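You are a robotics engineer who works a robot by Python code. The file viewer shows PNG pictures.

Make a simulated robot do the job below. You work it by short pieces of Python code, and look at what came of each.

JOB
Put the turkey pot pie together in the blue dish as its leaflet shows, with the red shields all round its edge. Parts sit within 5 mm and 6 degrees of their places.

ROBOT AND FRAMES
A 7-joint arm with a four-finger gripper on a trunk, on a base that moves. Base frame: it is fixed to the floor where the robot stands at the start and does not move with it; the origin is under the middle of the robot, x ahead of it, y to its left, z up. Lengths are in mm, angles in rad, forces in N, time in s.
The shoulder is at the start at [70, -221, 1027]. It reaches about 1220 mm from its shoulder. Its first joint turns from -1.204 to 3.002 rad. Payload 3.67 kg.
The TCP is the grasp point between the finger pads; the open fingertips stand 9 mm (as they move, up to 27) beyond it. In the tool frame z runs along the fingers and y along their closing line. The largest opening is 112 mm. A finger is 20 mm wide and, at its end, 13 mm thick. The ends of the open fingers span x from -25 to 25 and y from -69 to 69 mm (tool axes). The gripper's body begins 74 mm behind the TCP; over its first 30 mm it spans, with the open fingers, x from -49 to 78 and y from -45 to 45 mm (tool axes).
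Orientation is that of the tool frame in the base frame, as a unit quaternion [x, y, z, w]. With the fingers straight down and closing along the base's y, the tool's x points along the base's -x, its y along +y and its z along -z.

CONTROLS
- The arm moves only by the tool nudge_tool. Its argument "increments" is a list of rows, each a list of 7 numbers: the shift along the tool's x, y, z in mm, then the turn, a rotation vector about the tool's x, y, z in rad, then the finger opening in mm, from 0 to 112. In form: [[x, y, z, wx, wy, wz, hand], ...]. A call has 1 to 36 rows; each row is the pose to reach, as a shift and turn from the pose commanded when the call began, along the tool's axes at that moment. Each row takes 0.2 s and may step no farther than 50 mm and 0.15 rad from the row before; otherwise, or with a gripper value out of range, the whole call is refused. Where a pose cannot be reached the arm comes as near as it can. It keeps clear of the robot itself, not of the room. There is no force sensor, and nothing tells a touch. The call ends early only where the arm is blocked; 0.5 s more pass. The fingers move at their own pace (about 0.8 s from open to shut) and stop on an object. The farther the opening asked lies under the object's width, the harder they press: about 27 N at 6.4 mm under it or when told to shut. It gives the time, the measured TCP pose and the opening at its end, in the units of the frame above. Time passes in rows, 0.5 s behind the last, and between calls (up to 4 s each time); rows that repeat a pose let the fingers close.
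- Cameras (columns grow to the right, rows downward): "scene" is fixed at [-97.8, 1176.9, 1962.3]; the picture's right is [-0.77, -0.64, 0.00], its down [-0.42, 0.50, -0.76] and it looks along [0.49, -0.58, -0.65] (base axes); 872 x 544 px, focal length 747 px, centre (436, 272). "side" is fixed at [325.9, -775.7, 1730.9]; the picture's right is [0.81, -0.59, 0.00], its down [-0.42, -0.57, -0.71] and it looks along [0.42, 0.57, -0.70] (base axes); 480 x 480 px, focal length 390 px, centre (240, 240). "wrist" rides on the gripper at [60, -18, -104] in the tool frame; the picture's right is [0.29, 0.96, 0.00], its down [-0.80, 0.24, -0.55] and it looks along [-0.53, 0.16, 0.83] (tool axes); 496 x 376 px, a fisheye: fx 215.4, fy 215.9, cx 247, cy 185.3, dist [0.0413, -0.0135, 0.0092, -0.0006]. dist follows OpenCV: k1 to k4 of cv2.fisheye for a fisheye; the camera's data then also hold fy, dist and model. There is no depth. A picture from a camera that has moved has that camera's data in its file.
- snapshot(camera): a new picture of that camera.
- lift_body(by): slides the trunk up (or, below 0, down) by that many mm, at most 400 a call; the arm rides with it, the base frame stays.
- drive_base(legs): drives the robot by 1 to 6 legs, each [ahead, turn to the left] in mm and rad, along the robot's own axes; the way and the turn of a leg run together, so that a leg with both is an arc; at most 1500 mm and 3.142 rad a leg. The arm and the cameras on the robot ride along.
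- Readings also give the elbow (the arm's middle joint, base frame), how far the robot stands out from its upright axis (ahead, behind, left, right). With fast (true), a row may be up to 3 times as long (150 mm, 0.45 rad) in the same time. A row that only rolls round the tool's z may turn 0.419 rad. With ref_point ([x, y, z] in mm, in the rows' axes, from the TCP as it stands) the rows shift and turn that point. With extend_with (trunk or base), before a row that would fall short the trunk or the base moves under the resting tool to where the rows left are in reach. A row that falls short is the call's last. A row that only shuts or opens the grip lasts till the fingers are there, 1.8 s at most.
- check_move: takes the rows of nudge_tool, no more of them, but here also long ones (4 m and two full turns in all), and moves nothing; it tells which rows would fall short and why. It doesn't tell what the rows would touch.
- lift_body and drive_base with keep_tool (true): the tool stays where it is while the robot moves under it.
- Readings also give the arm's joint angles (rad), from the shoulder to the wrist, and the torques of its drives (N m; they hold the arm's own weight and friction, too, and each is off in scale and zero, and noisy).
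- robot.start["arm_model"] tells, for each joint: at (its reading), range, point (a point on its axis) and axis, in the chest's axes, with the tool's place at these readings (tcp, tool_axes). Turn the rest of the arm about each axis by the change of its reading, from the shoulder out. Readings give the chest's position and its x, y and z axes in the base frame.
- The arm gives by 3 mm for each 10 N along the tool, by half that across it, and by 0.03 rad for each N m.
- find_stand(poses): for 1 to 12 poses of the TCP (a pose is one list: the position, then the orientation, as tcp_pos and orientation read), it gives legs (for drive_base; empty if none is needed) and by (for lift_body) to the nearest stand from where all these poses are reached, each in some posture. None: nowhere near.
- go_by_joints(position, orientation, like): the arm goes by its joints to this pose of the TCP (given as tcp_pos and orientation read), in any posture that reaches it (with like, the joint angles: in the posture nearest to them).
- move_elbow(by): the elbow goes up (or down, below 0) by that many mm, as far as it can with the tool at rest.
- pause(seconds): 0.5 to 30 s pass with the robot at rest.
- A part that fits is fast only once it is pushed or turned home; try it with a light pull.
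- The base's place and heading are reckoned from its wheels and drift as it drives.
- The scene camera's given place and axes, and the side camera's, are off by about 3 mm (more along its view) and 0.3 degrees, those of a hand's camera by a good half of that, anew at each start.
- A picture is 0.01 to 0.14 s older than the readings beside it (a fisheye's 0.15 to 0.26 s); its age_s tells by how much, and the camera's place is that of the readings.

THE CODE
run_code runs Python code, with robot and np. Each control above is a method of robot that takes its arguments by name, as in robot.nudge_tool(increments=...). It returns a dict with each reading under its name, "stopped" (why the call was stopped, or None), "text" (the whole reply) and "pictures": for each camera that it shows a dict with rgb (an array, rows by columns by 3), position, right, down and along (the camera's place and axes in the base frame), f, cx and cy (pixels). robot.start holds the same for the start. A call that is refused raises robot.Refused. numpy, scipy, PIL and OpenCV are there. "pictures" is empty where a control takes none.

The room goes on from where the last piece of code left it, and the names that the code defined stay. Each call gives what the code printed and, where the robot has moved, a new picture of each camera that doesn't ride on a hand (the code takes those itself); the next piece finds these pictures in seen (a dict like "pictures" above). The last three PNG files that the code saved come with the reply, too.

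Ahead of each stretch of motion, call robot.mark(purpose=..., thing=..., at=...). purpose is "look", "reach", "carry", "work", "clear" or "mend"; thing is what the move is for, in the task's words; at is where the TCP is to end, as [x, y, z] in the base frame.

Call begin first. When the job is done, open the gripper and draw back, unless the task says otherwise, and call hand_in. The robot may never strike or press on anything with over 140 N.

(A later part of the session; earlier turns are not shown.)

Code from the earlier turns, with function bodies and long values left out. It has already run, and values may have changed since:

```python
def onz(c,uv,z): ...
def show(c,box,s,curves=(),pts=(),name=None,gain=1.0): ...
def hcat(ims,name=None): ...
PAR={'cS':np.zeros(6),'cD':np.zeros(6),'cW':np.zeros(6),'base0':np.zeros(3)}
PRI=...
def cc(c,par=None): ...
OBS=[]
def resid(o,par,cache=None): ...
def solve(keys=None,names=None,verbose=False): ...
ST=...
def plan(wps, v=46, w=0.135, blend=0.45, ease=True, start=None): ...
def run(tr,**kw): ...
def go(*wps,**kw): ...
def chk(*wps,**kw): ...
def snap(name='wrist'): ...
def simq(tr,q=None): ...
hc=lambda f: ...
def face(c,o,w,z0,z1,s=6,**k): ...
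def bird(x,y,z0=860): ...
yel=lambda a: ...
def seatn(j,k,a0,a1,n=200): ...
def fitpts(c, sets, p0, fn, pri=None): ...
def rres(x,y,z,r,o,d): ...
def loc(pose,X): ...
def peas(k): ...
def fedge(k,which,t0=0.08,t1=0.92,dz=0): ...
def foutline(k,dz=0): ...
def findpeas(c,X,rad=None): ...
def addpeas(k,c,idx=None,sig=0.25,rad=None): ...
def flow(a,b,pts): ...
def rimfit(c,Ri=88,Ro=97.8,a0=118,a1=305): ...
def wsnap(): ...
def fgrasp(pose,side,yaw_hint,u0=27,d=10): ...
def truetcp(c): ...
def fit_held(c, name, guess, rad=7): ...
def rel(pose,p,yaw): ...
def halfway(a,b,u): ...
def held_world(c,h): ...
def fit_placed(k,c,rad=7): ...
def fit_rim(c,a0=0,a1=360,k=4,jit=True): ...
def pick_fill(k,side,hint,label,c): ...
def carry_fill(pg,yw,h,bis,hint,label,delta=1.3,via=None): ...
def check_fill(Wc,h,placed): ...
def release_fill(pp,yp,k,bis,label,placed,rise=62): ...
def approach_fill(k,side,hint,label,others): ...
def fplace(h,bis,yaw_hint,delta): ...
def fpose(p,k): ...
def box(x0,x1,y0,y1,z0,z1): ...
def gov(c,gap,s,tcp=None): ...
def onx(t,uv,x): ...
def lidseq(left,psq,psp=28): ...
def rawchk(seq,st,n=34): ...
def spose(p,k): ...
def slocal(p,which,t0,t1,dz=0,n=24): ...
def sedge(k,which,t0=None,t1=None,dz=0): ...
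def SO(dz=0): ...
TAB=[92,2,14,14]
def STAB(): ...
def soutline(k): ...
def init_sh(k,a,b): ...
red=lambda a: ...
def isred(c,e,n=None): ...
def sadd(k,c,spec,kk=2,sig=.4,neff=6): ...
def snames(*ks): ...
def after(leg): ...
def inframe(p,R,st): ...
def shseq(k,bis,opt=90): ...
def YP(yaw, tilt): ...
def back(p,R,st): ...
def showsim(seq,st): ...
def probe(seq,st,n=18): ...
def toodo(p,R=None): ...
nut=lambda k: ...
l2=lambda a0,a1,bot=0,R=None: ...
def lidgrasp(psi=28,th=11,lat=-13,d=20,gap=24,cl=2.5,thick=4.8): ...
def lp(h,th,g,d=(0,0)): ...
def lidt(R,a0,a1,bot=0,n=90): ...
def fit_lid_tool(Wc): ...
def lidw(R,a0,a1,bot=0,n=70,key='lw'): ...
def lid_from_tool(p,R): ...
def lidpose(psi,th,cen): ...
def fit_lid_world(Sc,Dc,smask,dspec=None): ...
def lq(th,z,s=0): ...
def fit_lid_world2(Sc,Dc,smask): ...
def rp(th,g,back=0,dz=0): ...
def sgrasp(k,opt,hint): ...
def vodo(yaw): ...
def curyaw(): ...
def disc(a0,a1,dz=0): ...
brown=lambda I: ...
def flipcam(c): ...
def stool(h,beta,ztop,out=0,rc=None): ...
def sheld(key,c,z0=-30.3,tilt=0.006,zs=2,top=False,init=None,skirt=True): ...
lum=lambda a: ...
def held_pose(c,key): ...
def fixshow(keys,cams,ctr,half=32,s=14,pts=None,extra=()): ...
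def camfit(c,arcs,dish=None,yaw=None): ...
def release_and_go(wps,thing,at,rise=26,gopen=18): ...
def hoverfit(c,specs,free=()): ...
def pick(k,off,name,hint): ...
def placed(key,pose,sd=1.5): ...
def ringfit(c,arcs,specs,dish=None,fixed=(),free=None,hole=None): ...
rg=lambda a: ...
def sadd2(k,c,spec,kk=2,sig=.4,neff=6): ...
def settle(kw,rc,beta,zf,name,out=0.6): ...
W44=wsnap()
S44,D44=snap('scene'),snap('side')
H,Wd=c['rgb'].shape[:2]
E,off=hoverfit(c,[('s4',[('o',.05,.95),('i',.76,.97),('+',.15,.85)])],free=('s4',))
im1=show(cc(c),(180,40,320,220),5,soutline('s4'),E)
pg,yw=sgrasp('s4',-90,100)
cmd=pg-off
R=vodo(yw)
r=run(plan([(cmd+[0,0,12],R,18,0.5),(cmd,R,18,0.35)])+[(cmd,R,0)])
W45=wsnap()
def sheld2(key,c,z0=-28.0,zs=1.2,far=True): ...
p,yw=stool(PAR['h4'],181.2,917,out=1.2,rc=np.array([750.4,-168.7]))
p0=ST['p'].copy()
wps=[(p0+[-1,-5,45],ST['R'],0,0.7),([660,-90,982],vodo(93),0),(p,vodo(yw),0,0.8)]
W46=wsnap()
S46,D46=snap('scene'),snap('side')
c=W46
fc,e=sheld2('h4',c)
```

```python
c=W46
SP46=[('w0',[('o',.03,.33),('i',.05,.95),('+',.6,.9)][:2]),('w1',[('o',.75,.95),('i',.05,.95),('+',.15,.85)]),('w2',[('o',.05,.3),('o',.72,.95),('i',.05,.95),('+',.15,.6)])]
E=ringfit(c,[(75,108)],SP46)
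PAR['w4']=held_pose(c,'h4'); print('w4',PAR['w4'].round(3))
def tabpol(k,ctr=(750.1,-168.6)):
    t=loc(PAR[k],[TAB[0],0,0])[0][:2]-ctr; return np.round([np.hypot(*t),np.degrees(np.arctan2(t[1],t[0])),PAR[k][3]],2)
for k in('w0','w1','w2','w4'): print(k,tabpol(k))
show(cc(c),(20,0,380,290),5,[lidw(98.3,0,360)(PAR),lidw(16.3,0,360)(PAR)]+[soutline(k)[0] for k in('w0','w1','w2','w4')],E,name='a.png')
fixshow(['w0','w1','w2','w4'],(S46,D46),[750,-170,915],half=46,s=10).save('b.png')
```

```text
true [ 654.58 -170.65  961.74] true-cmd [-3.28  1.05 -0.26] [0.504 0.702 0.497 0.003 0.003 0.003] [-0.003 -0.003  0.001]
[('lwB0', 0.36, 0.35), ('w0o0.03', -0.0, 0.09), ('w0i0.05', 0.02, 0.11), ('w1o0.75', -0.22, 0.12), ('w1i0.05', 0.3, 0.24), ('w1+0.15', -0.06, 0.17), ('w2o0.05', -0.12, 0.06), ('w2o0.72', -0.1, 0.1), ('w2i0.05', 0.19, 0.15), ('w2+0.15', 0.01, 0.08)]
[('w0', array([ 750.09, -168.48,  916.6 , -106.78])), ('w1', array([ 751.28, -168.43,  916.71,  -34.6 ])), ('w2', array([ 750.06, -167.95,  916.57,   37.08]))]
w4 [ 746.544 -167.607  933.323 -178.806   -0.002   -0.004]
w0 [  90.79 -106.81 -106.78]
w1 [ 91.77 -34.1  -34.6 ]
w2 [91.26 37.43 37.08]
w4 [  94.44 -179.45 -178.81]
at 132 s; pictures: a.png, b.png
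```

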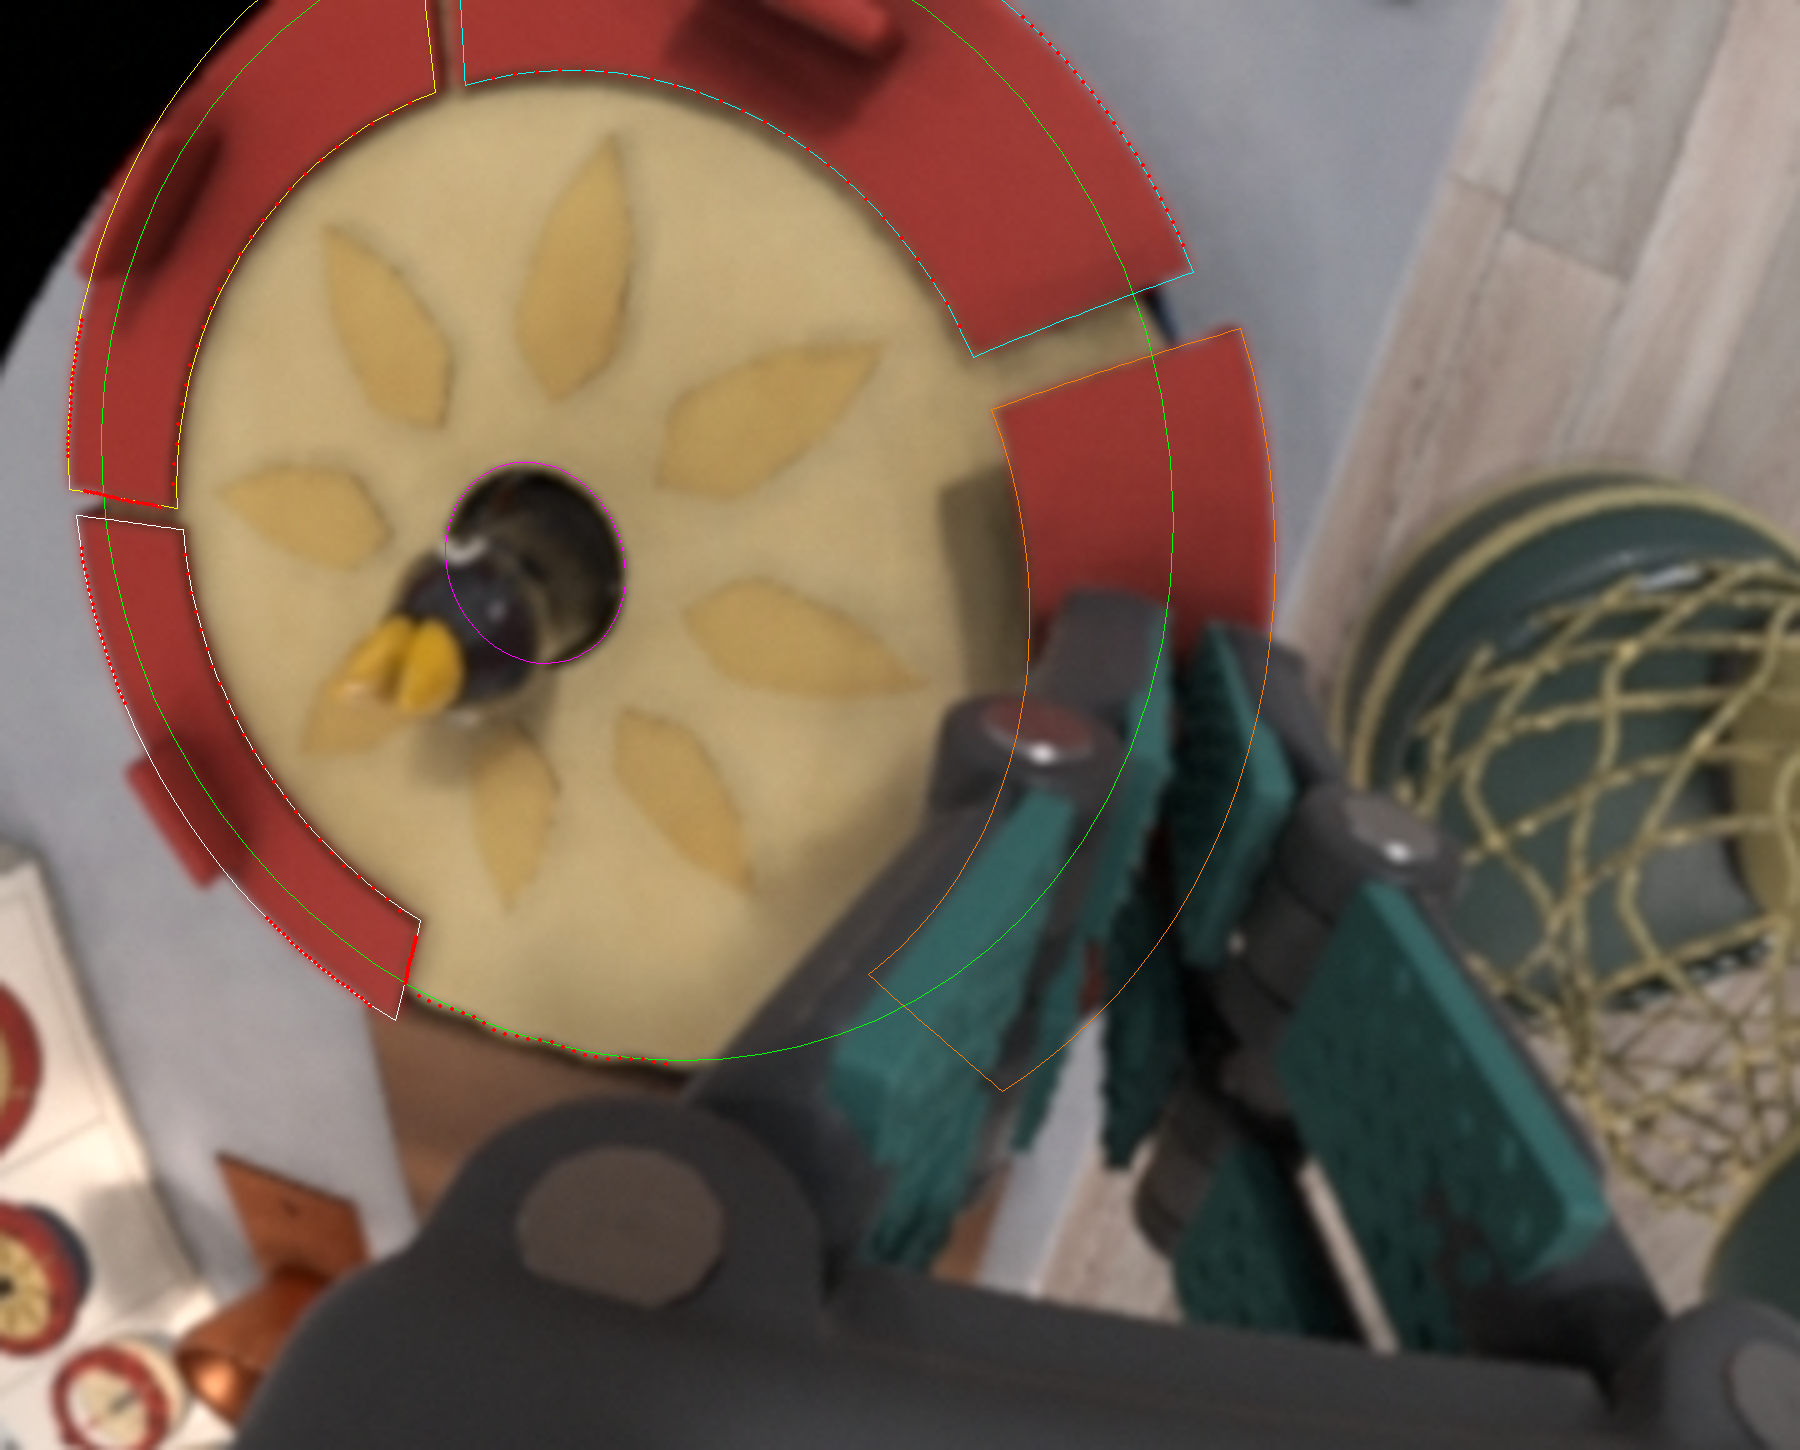

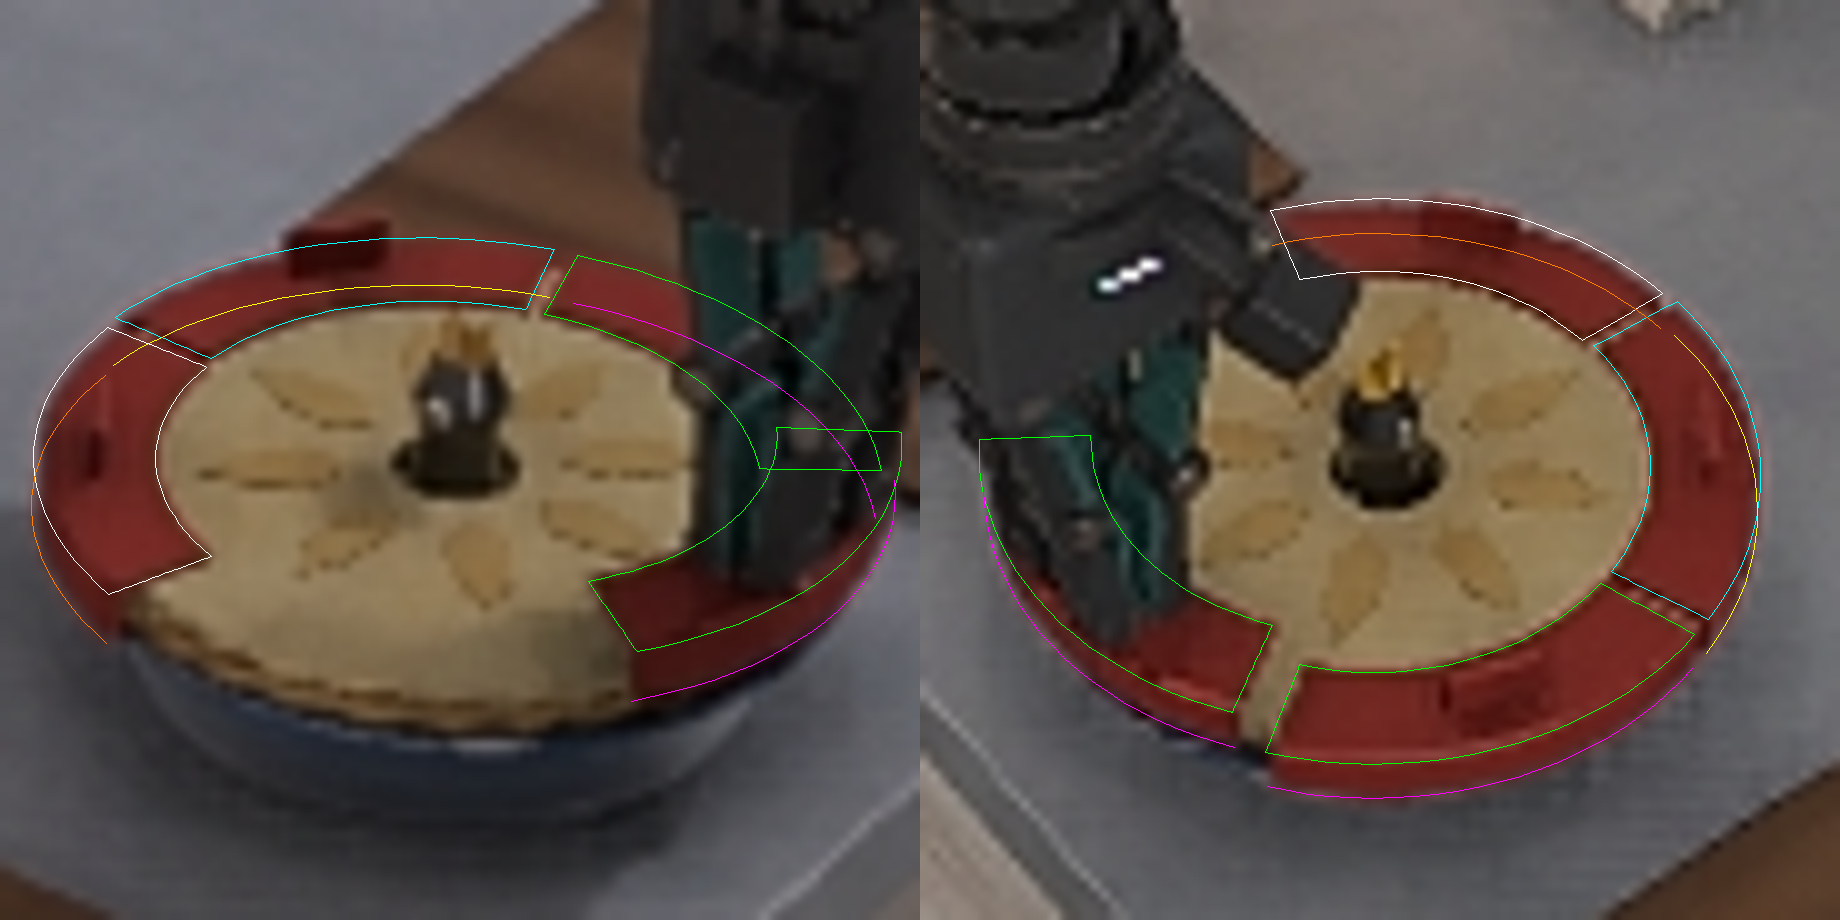

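```python
settle('w4',(750.1,-168.5),181.5,945.7,'red shield 4',out=1.0)
W47=wsnap(); W47['base']='b1'; S47,D47=snap('scene'),snap('side')
c=W47; fc,e=sheld2('h4',c)
E=ringfit(c,[(75,104)],[('w0',[('o',.03,.3),('i',.05,.95)]),('w1',[('o',.78,.95),('i',.05,.95),('+',.15,.85)]),('w2',[('o',.05,.3),('o',.72,.95),('i',.05,.95),('+',.15,.6)])])
PAR['w4']=held_pose(c,'h4'); print('w4',PAR['w4'].round(3))
for k in('w0','w1','w2','w4'): print(k,tabpol(k))
show(cc(c),(10,0,370,290),5,[lidw(98.3,0,360)(PAR),lidw(16.3,0,360)(PAR)]+[soutline(k)[0] for k in('w0','w1','w2')],E,name='a.png')
fixshow(['w0','w1','w2','w4'],(S47,D47),[750,-170,915],half=46,s=10).save('b.png')
```

```text
shift [ 3.57 -1.38] turn 0.31
t 133.2 stopped None tcp [ 660.2 -172.9  948.1] err [-1.2  0.2  2.4] [-0.16  0.16 -0.1 ] gap 5.2 
 q [2.803, -0.103, -1.038, 2.412, 0.532, -0.714, -2.318] tq [19.94, -3.53, -6.75, -6.34, -0.03, 0.03, -0.15] elbow [394.4, 40.8, 1513.6] chest [69.2, 24.9, 1027.1]
cam-cmd [-0.9  2.1  1.9] read-cmd [-1.2  0.2  2.4]
h4 [  1.437 -91.868 -28.507  90.198  -0.001  -0.   ] sd [0.547 0.255 0.677 0.372 0.006 0.006] tab [  1.12  -0.97 -28.62]
[('h4o0.73', -0.04, 0.15), ('h4i0.72', 0.01, 0.13), ('h4+0.12', -0.01, 0.1)]
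true [ 658.93 -173.    948.92] true-cmd [-2.5   0.07  3.22] [0.426 0.622 0.414 0.002 0.003 0.003] [-0.003 -0.003 -0.004]
[('lwB0', 0.37, 0.52), ('w0o0.03', -0.01, 0.13), ('w0i0.05', 0.03, 0.1), ('w1o0.78', -0.18, 0.09), ('w1i0.05', 0.21, 0.21), ('w1+0.15', -0.04, 0.19), ('w2o0.05', -0.08, 0.06), ('w2o0.72', -0.06, 0.08), ('w2i0.05', 0.11, 0.11), ('w2+0.15', 0.01, 0.05)]
[('w0', array([ 750.07, -168.48,  916.6 , -106.78])), ('w1', array([ 751.29, -168.42,  916.74,  -34.58])), ('w2', array([ 750.11, -167.84,  916.53,   37.07]))]
w4 [ 750.824 -169.822  920.632 -178.654   -0.003   -0.004]
w0 [  90.79 -106.82 -106.78]
w1 [ 91.78 -34.07 -34.58]
w2 [91.36 37.44 37.07]
w4 [  90.21 -177.87 -178.65]
at 133 s; pictures: scene, side, a.png, b.png
```

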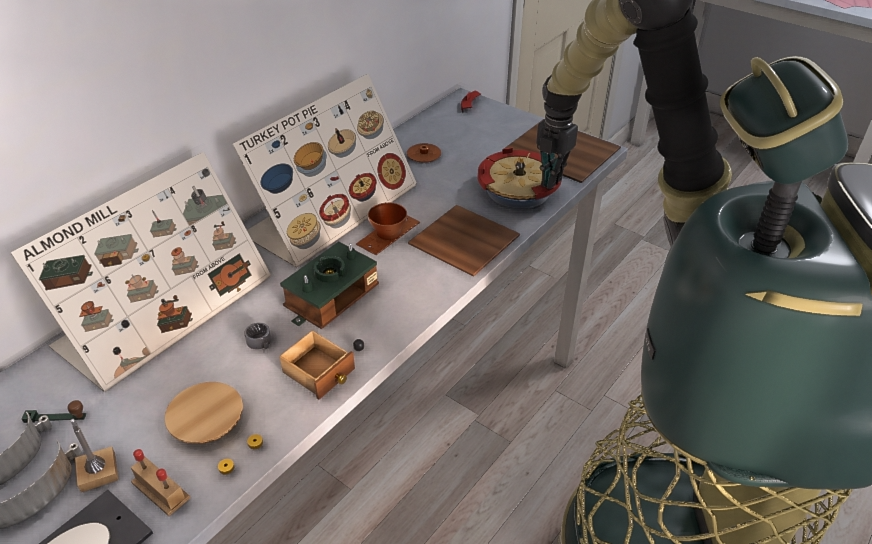

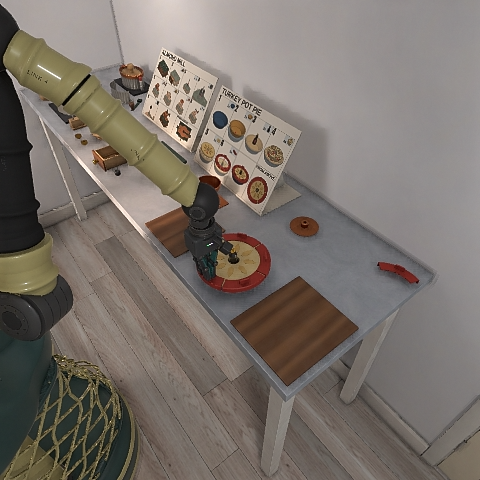

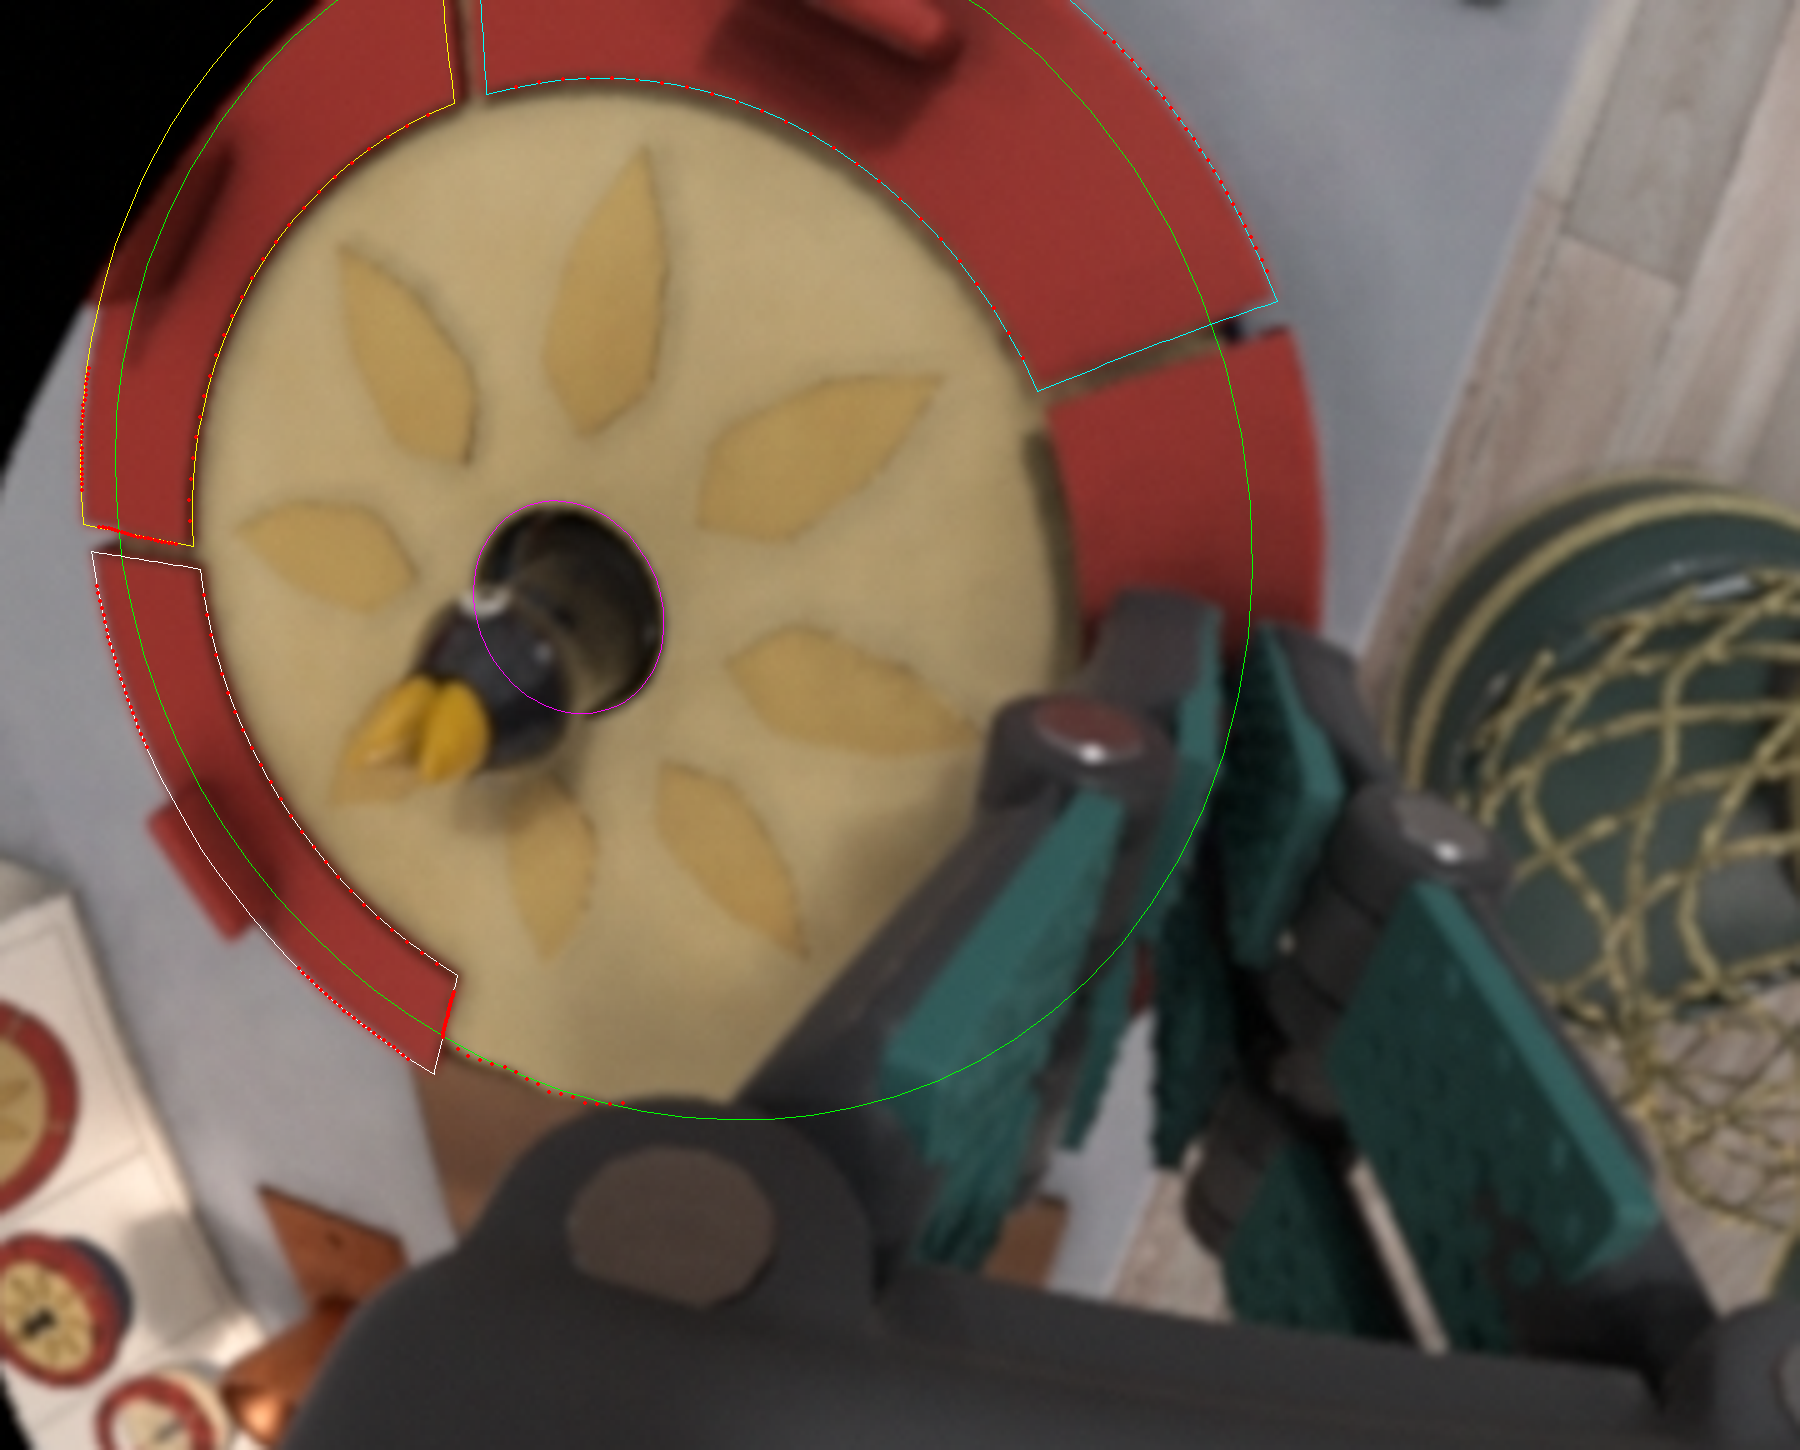

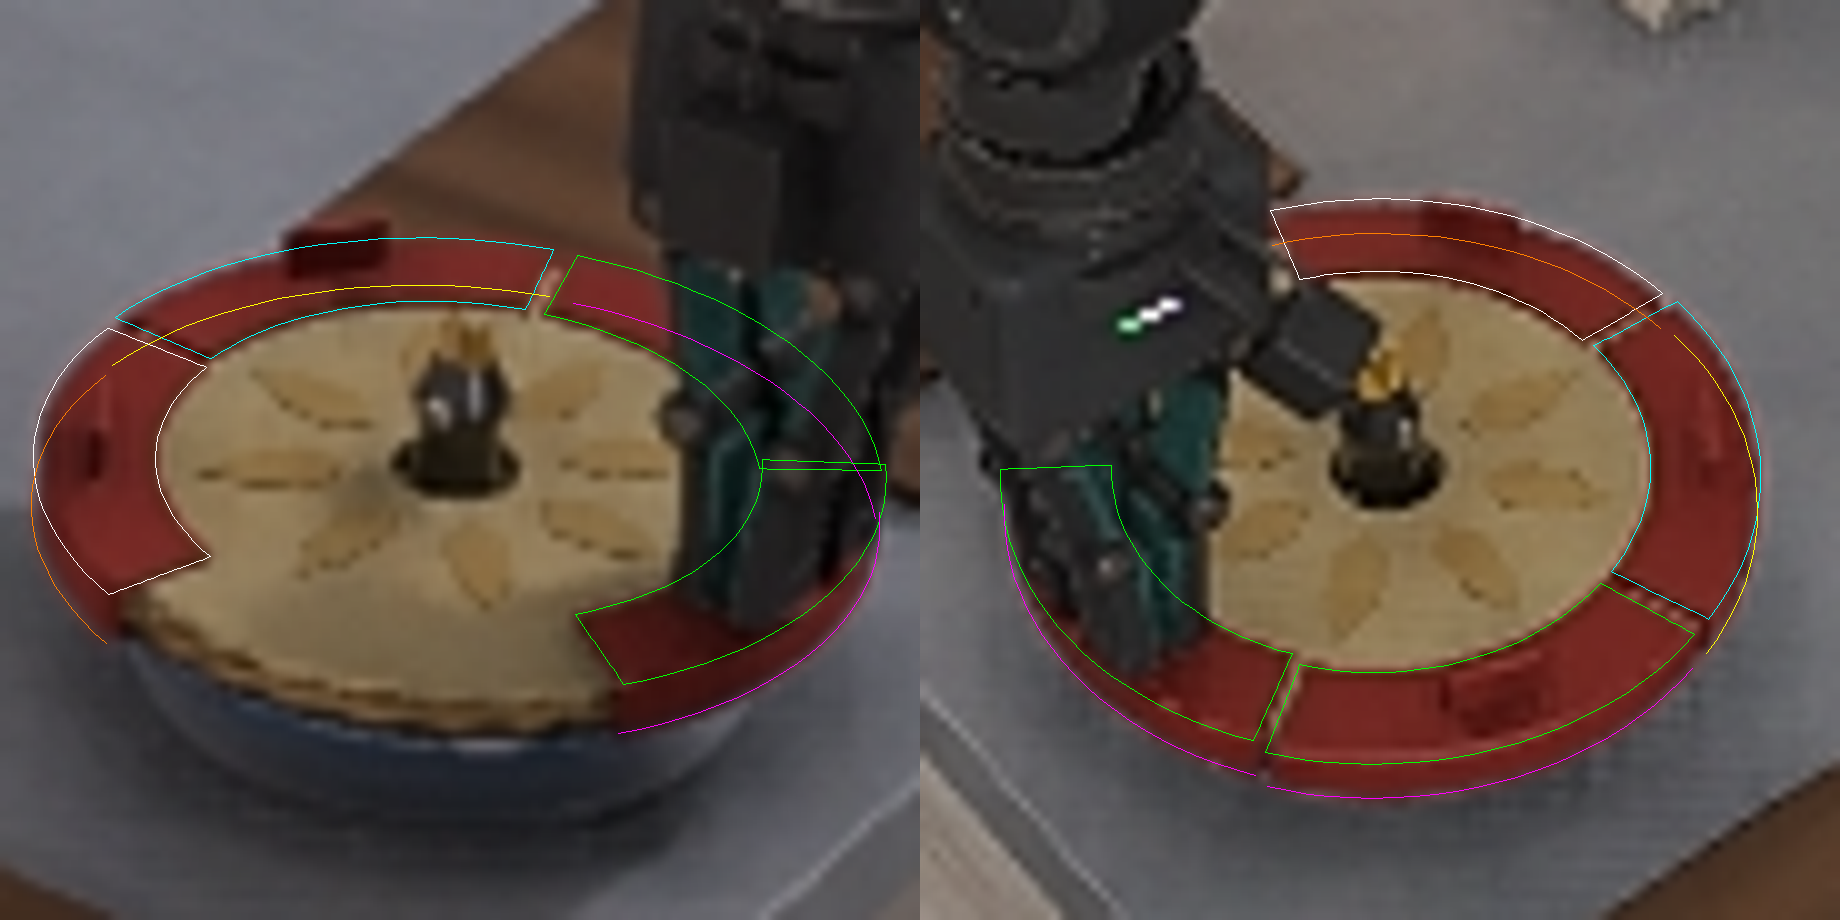

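```python
p0=ST['p'].copy(); pf=p0+[-0.6,0.7,-2.8]
robot.mark(purpose='carry',thing='red shield 4',at=[float(x) for x in pf])
run([(pf,ST['R'],0)])
W48=wsnap(); W48['base']='b1'; S48,D48=snap('scene'),snap('side')
c=W48; fc,e=sheld2('h4',c)
E=ringfit(c,[(75,104)],[('w0',[('o',.03,.3),('i',.05,.95)]),('w1',[('o',.8,.95),('i',.05,.95),('+',.15,.85)]),('w2',[('o',.05,.3),('o',.72,.95),('i',.05,.95),('+',.15,.6)])])
PAR['w4']=held_pose(c,'h4'); print('w4',PAR['w4'].round(3))
for k in('w0','w1','w2','w4'): print(k,tabpol(k))
hcat([show(cc(k),(170,30,290,150),7,gain=1.15) for k in (W47,W48)]).save('a.png')
```

```text
t 133.6 stopped None tcp [ 660.1 -172.9  948.1] err [-0.7 -0.5  5.2] [-0.16  0.16 -0.1 ] gap 5.2 
 q [2.805, -0.101, -1.037, 2.412, 0.532, -0.71, -2.318] tq [16.38, -2.93, -5.73, -3.4, 0.23, -0.4, -0.07] elbow [397.3, 37.9, 1513.2] chest [68.3, 25.1, 1026.8]
cam-cmd [-0.1  1.2  5.8] read-cmd [-0.7 -0.5  5.2]
h4 [  1.373 -91.856 -28.566  90.141  -0.001  -0.   ] sd [0.546 0.254 0.676 0.371 0.006 0.006] tab [  1.15  -0.96 -28.69]
[('h4o0.73', -0.05, 0.15), ('h4i0.72', 0.01, 0.1), ('h4+0.12', -0.01, 0.09)]
true [ 659.22 -172.98  947.39] true-cmd [-1.61 -0.61  4.49] [0.412 0.607 0.403 0.002 0.003 0.002] [-0.003 -0.002 -0.004]
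[('lwB0', 0.42, 0.56), ('w0o0.03', 0.0, 0.09), ('w0i0.05', 0.01, 0.12), ('w1o0.8', -0.22, 0.11), ('w1i0.05', 0.25, 0.25), ('w1+0.15', -0.04, 0.2), ('w2o0.05', -0.04, 0.04), ('w2o0.72', -0.04, 0.09), ('w2i0.05', 0.07, 0.15), ('w2+0.15', 0.02, 0.07)]
[('w0', array([ 750.06, -168.48,  916.6 , -106.77])), ('w1', array([ 751.31, -168.41,  916.78,  -34.57])), ('w2', array([ 750.15, -167.8 ,  916.51,   37.07]))]
w4 [ 751.092 -169.828  919.024 -178.687   -0.003   -0.004]
w0 [  90.79 -106.82 -106.77]
w1 [ 91.79 -34.05 -34.57]
w2 [91.42 37.45 37.07]
w4 [  89.94 -177.89 -178.69]
at 134 s; pictures: scene, side, a.png
```

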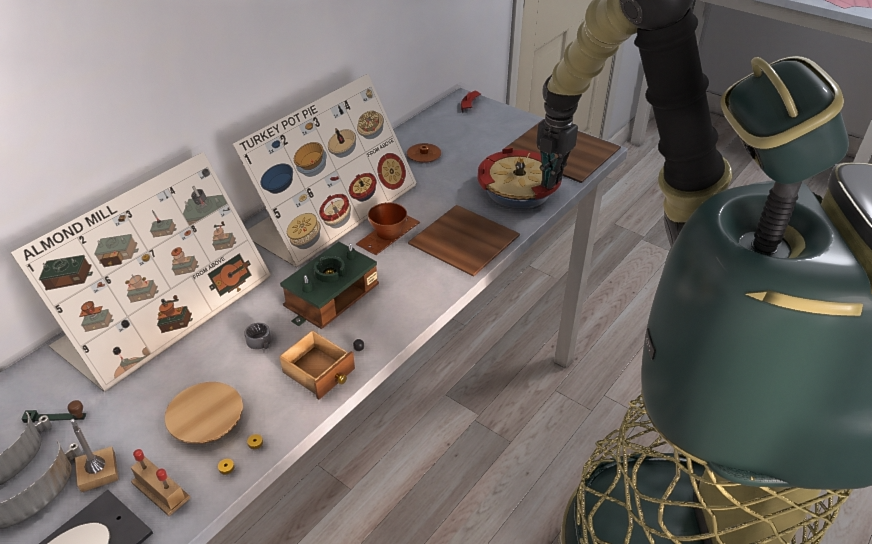

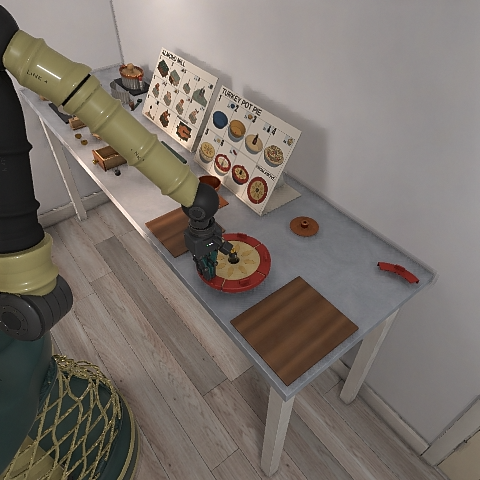

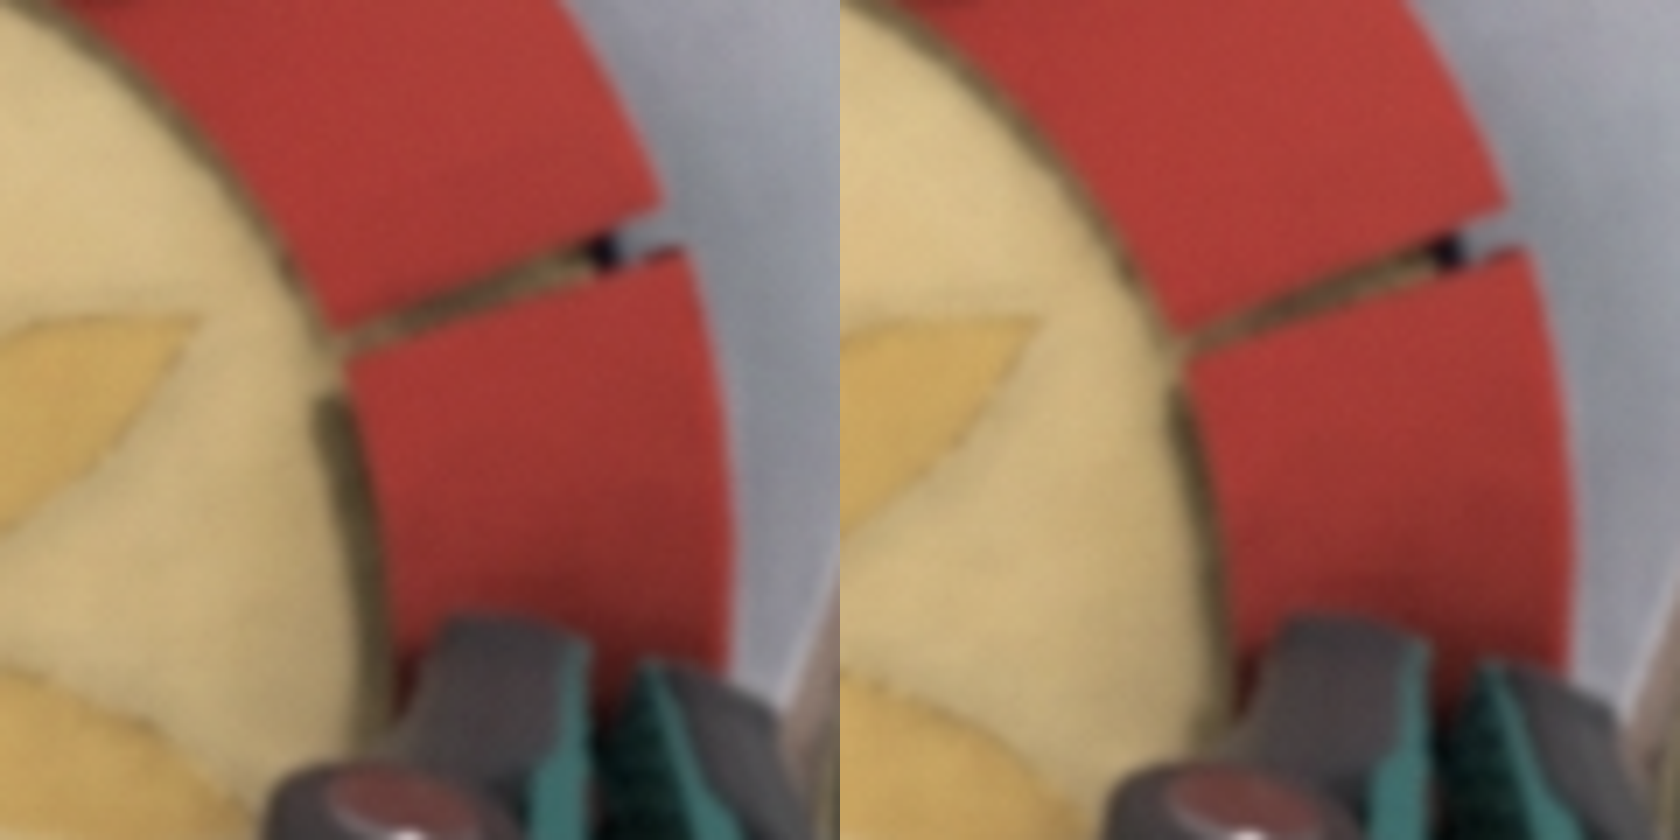

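```python
k=cc(D48)
print(onz(k,np.array([[436,276],[380,241],[330,209],[400,308],[290,397.]]),859).round(0))
pg,yw=sgrasp('s3',-90,-70); cmd=pg-np.array([-1.0,-1.3,0.3]); print(cmd,yw); R=vodo(yw)
wps=[([715,-245,1000],vodo(65),18),([900,-345,1000],vodo(0),18),([1115,-446,968],vodo(-66),18),(cmd+[0,0,30],R,18,0.8)]
print(chk(*wps)); print(simq(plan(wps))[[0,5,10,15,-1]].round(2))
show(k,(330,210,460,320),10,soutline('s3'),name='a.png')
```

```text
[[1216. -525.  859.]
 [1200. -335.  859.]
 [1185. -132.  859.]
 [1040. -534.  859.]
 [ 641. -541.  859.]]
[1134.753 -452.084  903.506] -71.70879197379898
23 rows: every row is in reach
None
[[ 2.79 -0.09 -1.07  2.39  0.54 -0.73 -2.28  0.  ]
 [ 2.59 -0.   -1.29  2.11  0.65 -0.98 -1.82  0.  ]
 [ 2.38  0.15 -1.39  1.82  0.81 -1.16 -1.24  0.  ]
 [ 2.18  0.34 -1.45  1.46  0.94 -1.34 -0.55  0.  ]
 [ 1.96  0.68 -1.44  0.81  1.1  -1.51  0.49  0.  ]]
at 134 s; pictures: scene, side, a.png
```

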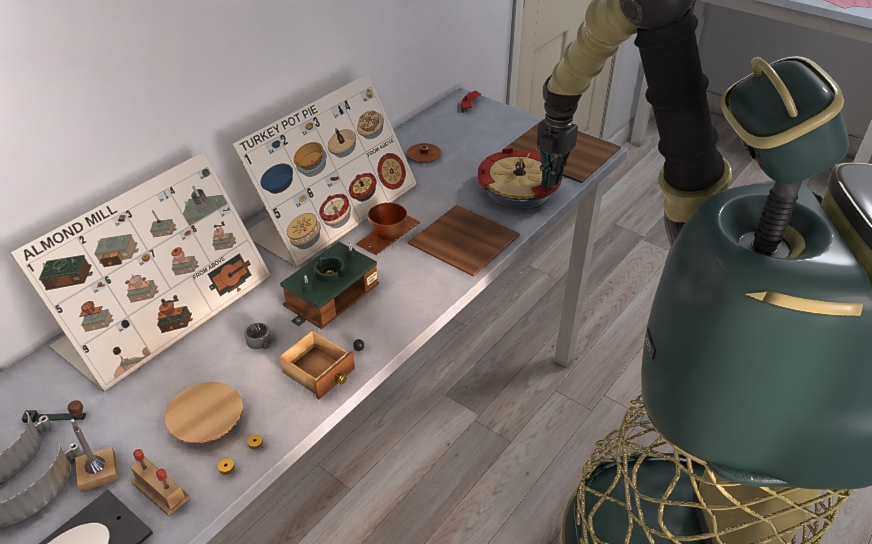

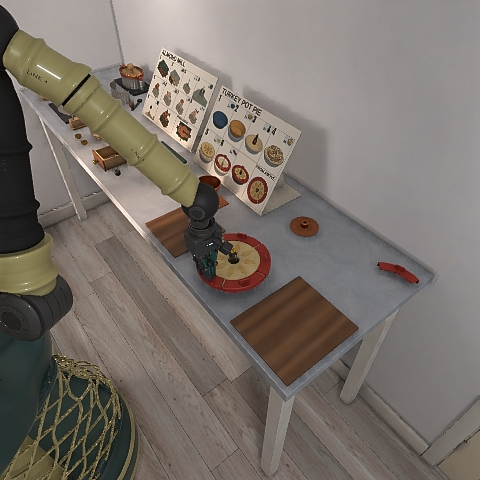

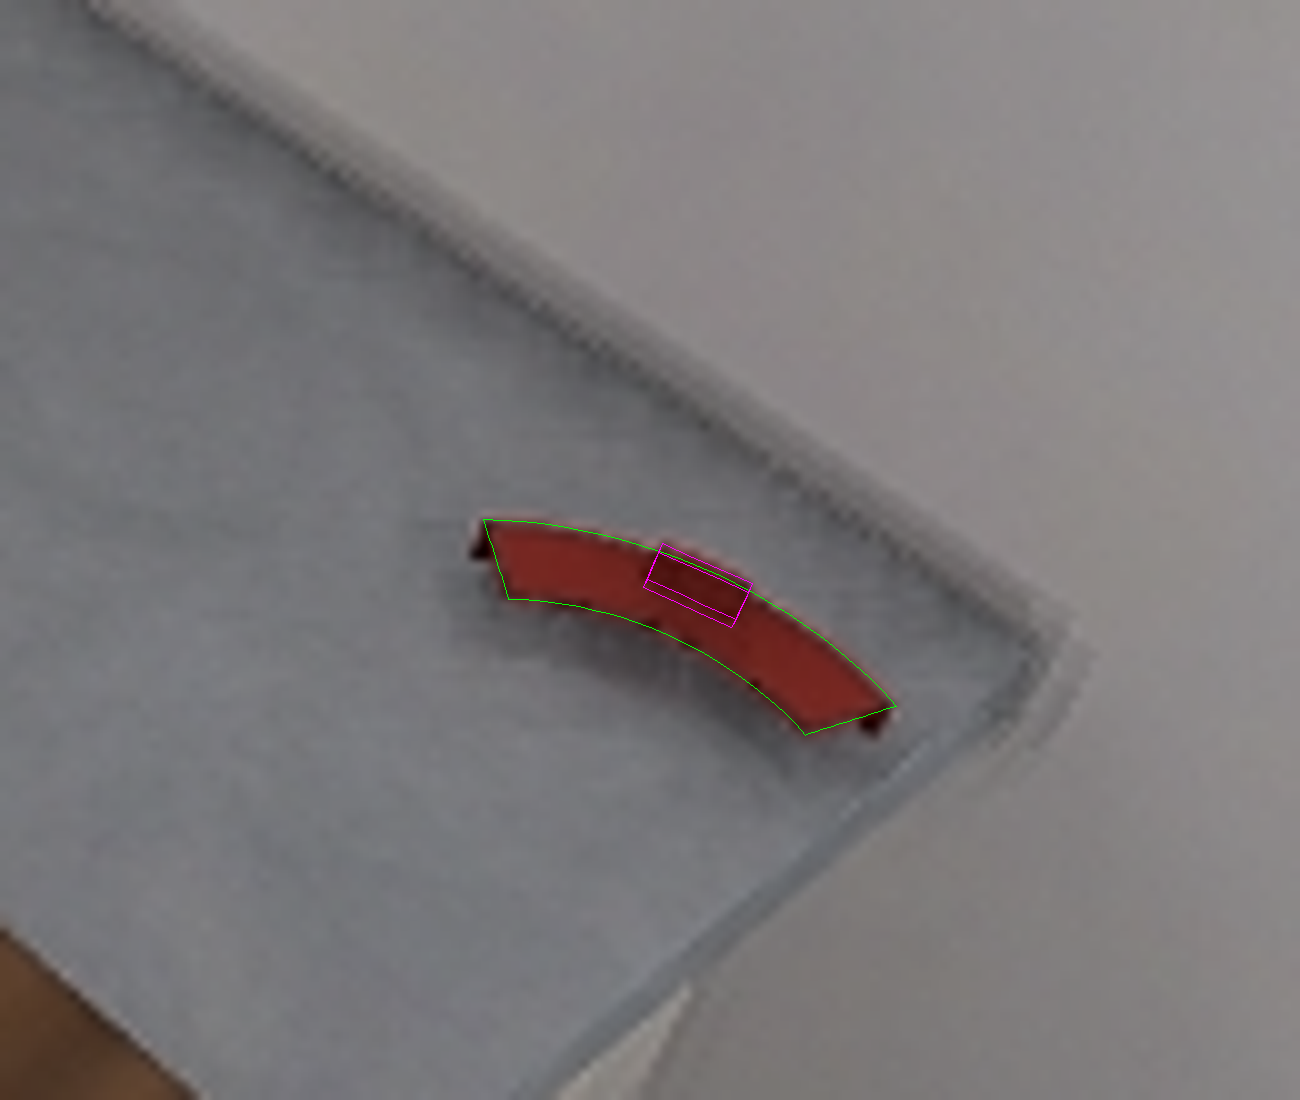

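```python
placed('w4',PAR['w4'],1.0)
p0=ST['p'].copy(); R0=ST['R']
robot.mark(purpose='clear',thing='red shield 4',at=[float(x) for x in p0+[0,0,29]])
run([(p0+[0,0,2.6],R0,0),(p0+[0,0,2.6],R0,18),(p0+[0,0,12],R0,18),(p0+[0,0,29],R0,18)])
robot.mark(purpose='reach',thing='red shield 5',at=[float(x) for x in cmd])
go(*wps)
W49=wsnap(); W49['base']='b1'; S49,D49=snap('scene'),snap('side')
c=W49;H,Wd=c['rgb'].shape[:2]
show(cc(c),(0,0,Wd,H),3,soutline('s3'),name='a.png')
fixshow(['w0','w1','w2','w4'],(S49,D49),[750,-170,915],half=46,s=10).save('b.png')
```

```text
t 135.1 stopped None tcp [ 660.6 -172.6  971.6] err [-0.2 -0.2 -0.3] [-0.16  0.16 -0.1 ] gap 18.0 
 q [2.819, -0.143, -1.061, 2.393, 0.508, -0.775, -2.304] tq [19.45, -5.74, -8.04, -7.64, 0.04, -0.17, -0.02] elbow [377.3, 49.0, 1509.9] chest [68.6, 24.4, 1027.6]
t 140.1 stopped None tcp [1138.5 -460.1  928.6] err [ 3.7 -8.  -4.9] [0.43 0.4  0.01] gap 18.0 
 q [1.981, 0.635, -1.457, 0.888, 1.087, -1.497, 0.459] tq [34.77, -14.19, -15.07, -7.38, 0.02, -0.41, 0.26] elbow [761.6, -124.0, 1184.2] chest [83.8, 7.8, 1028.9]
cam-cmd [ 5.3 -7.1 -7.1] read-cmd [ 3.7 -8.  -4.9]
at 140 s; pictures: scene, side, a.png, b.png
```

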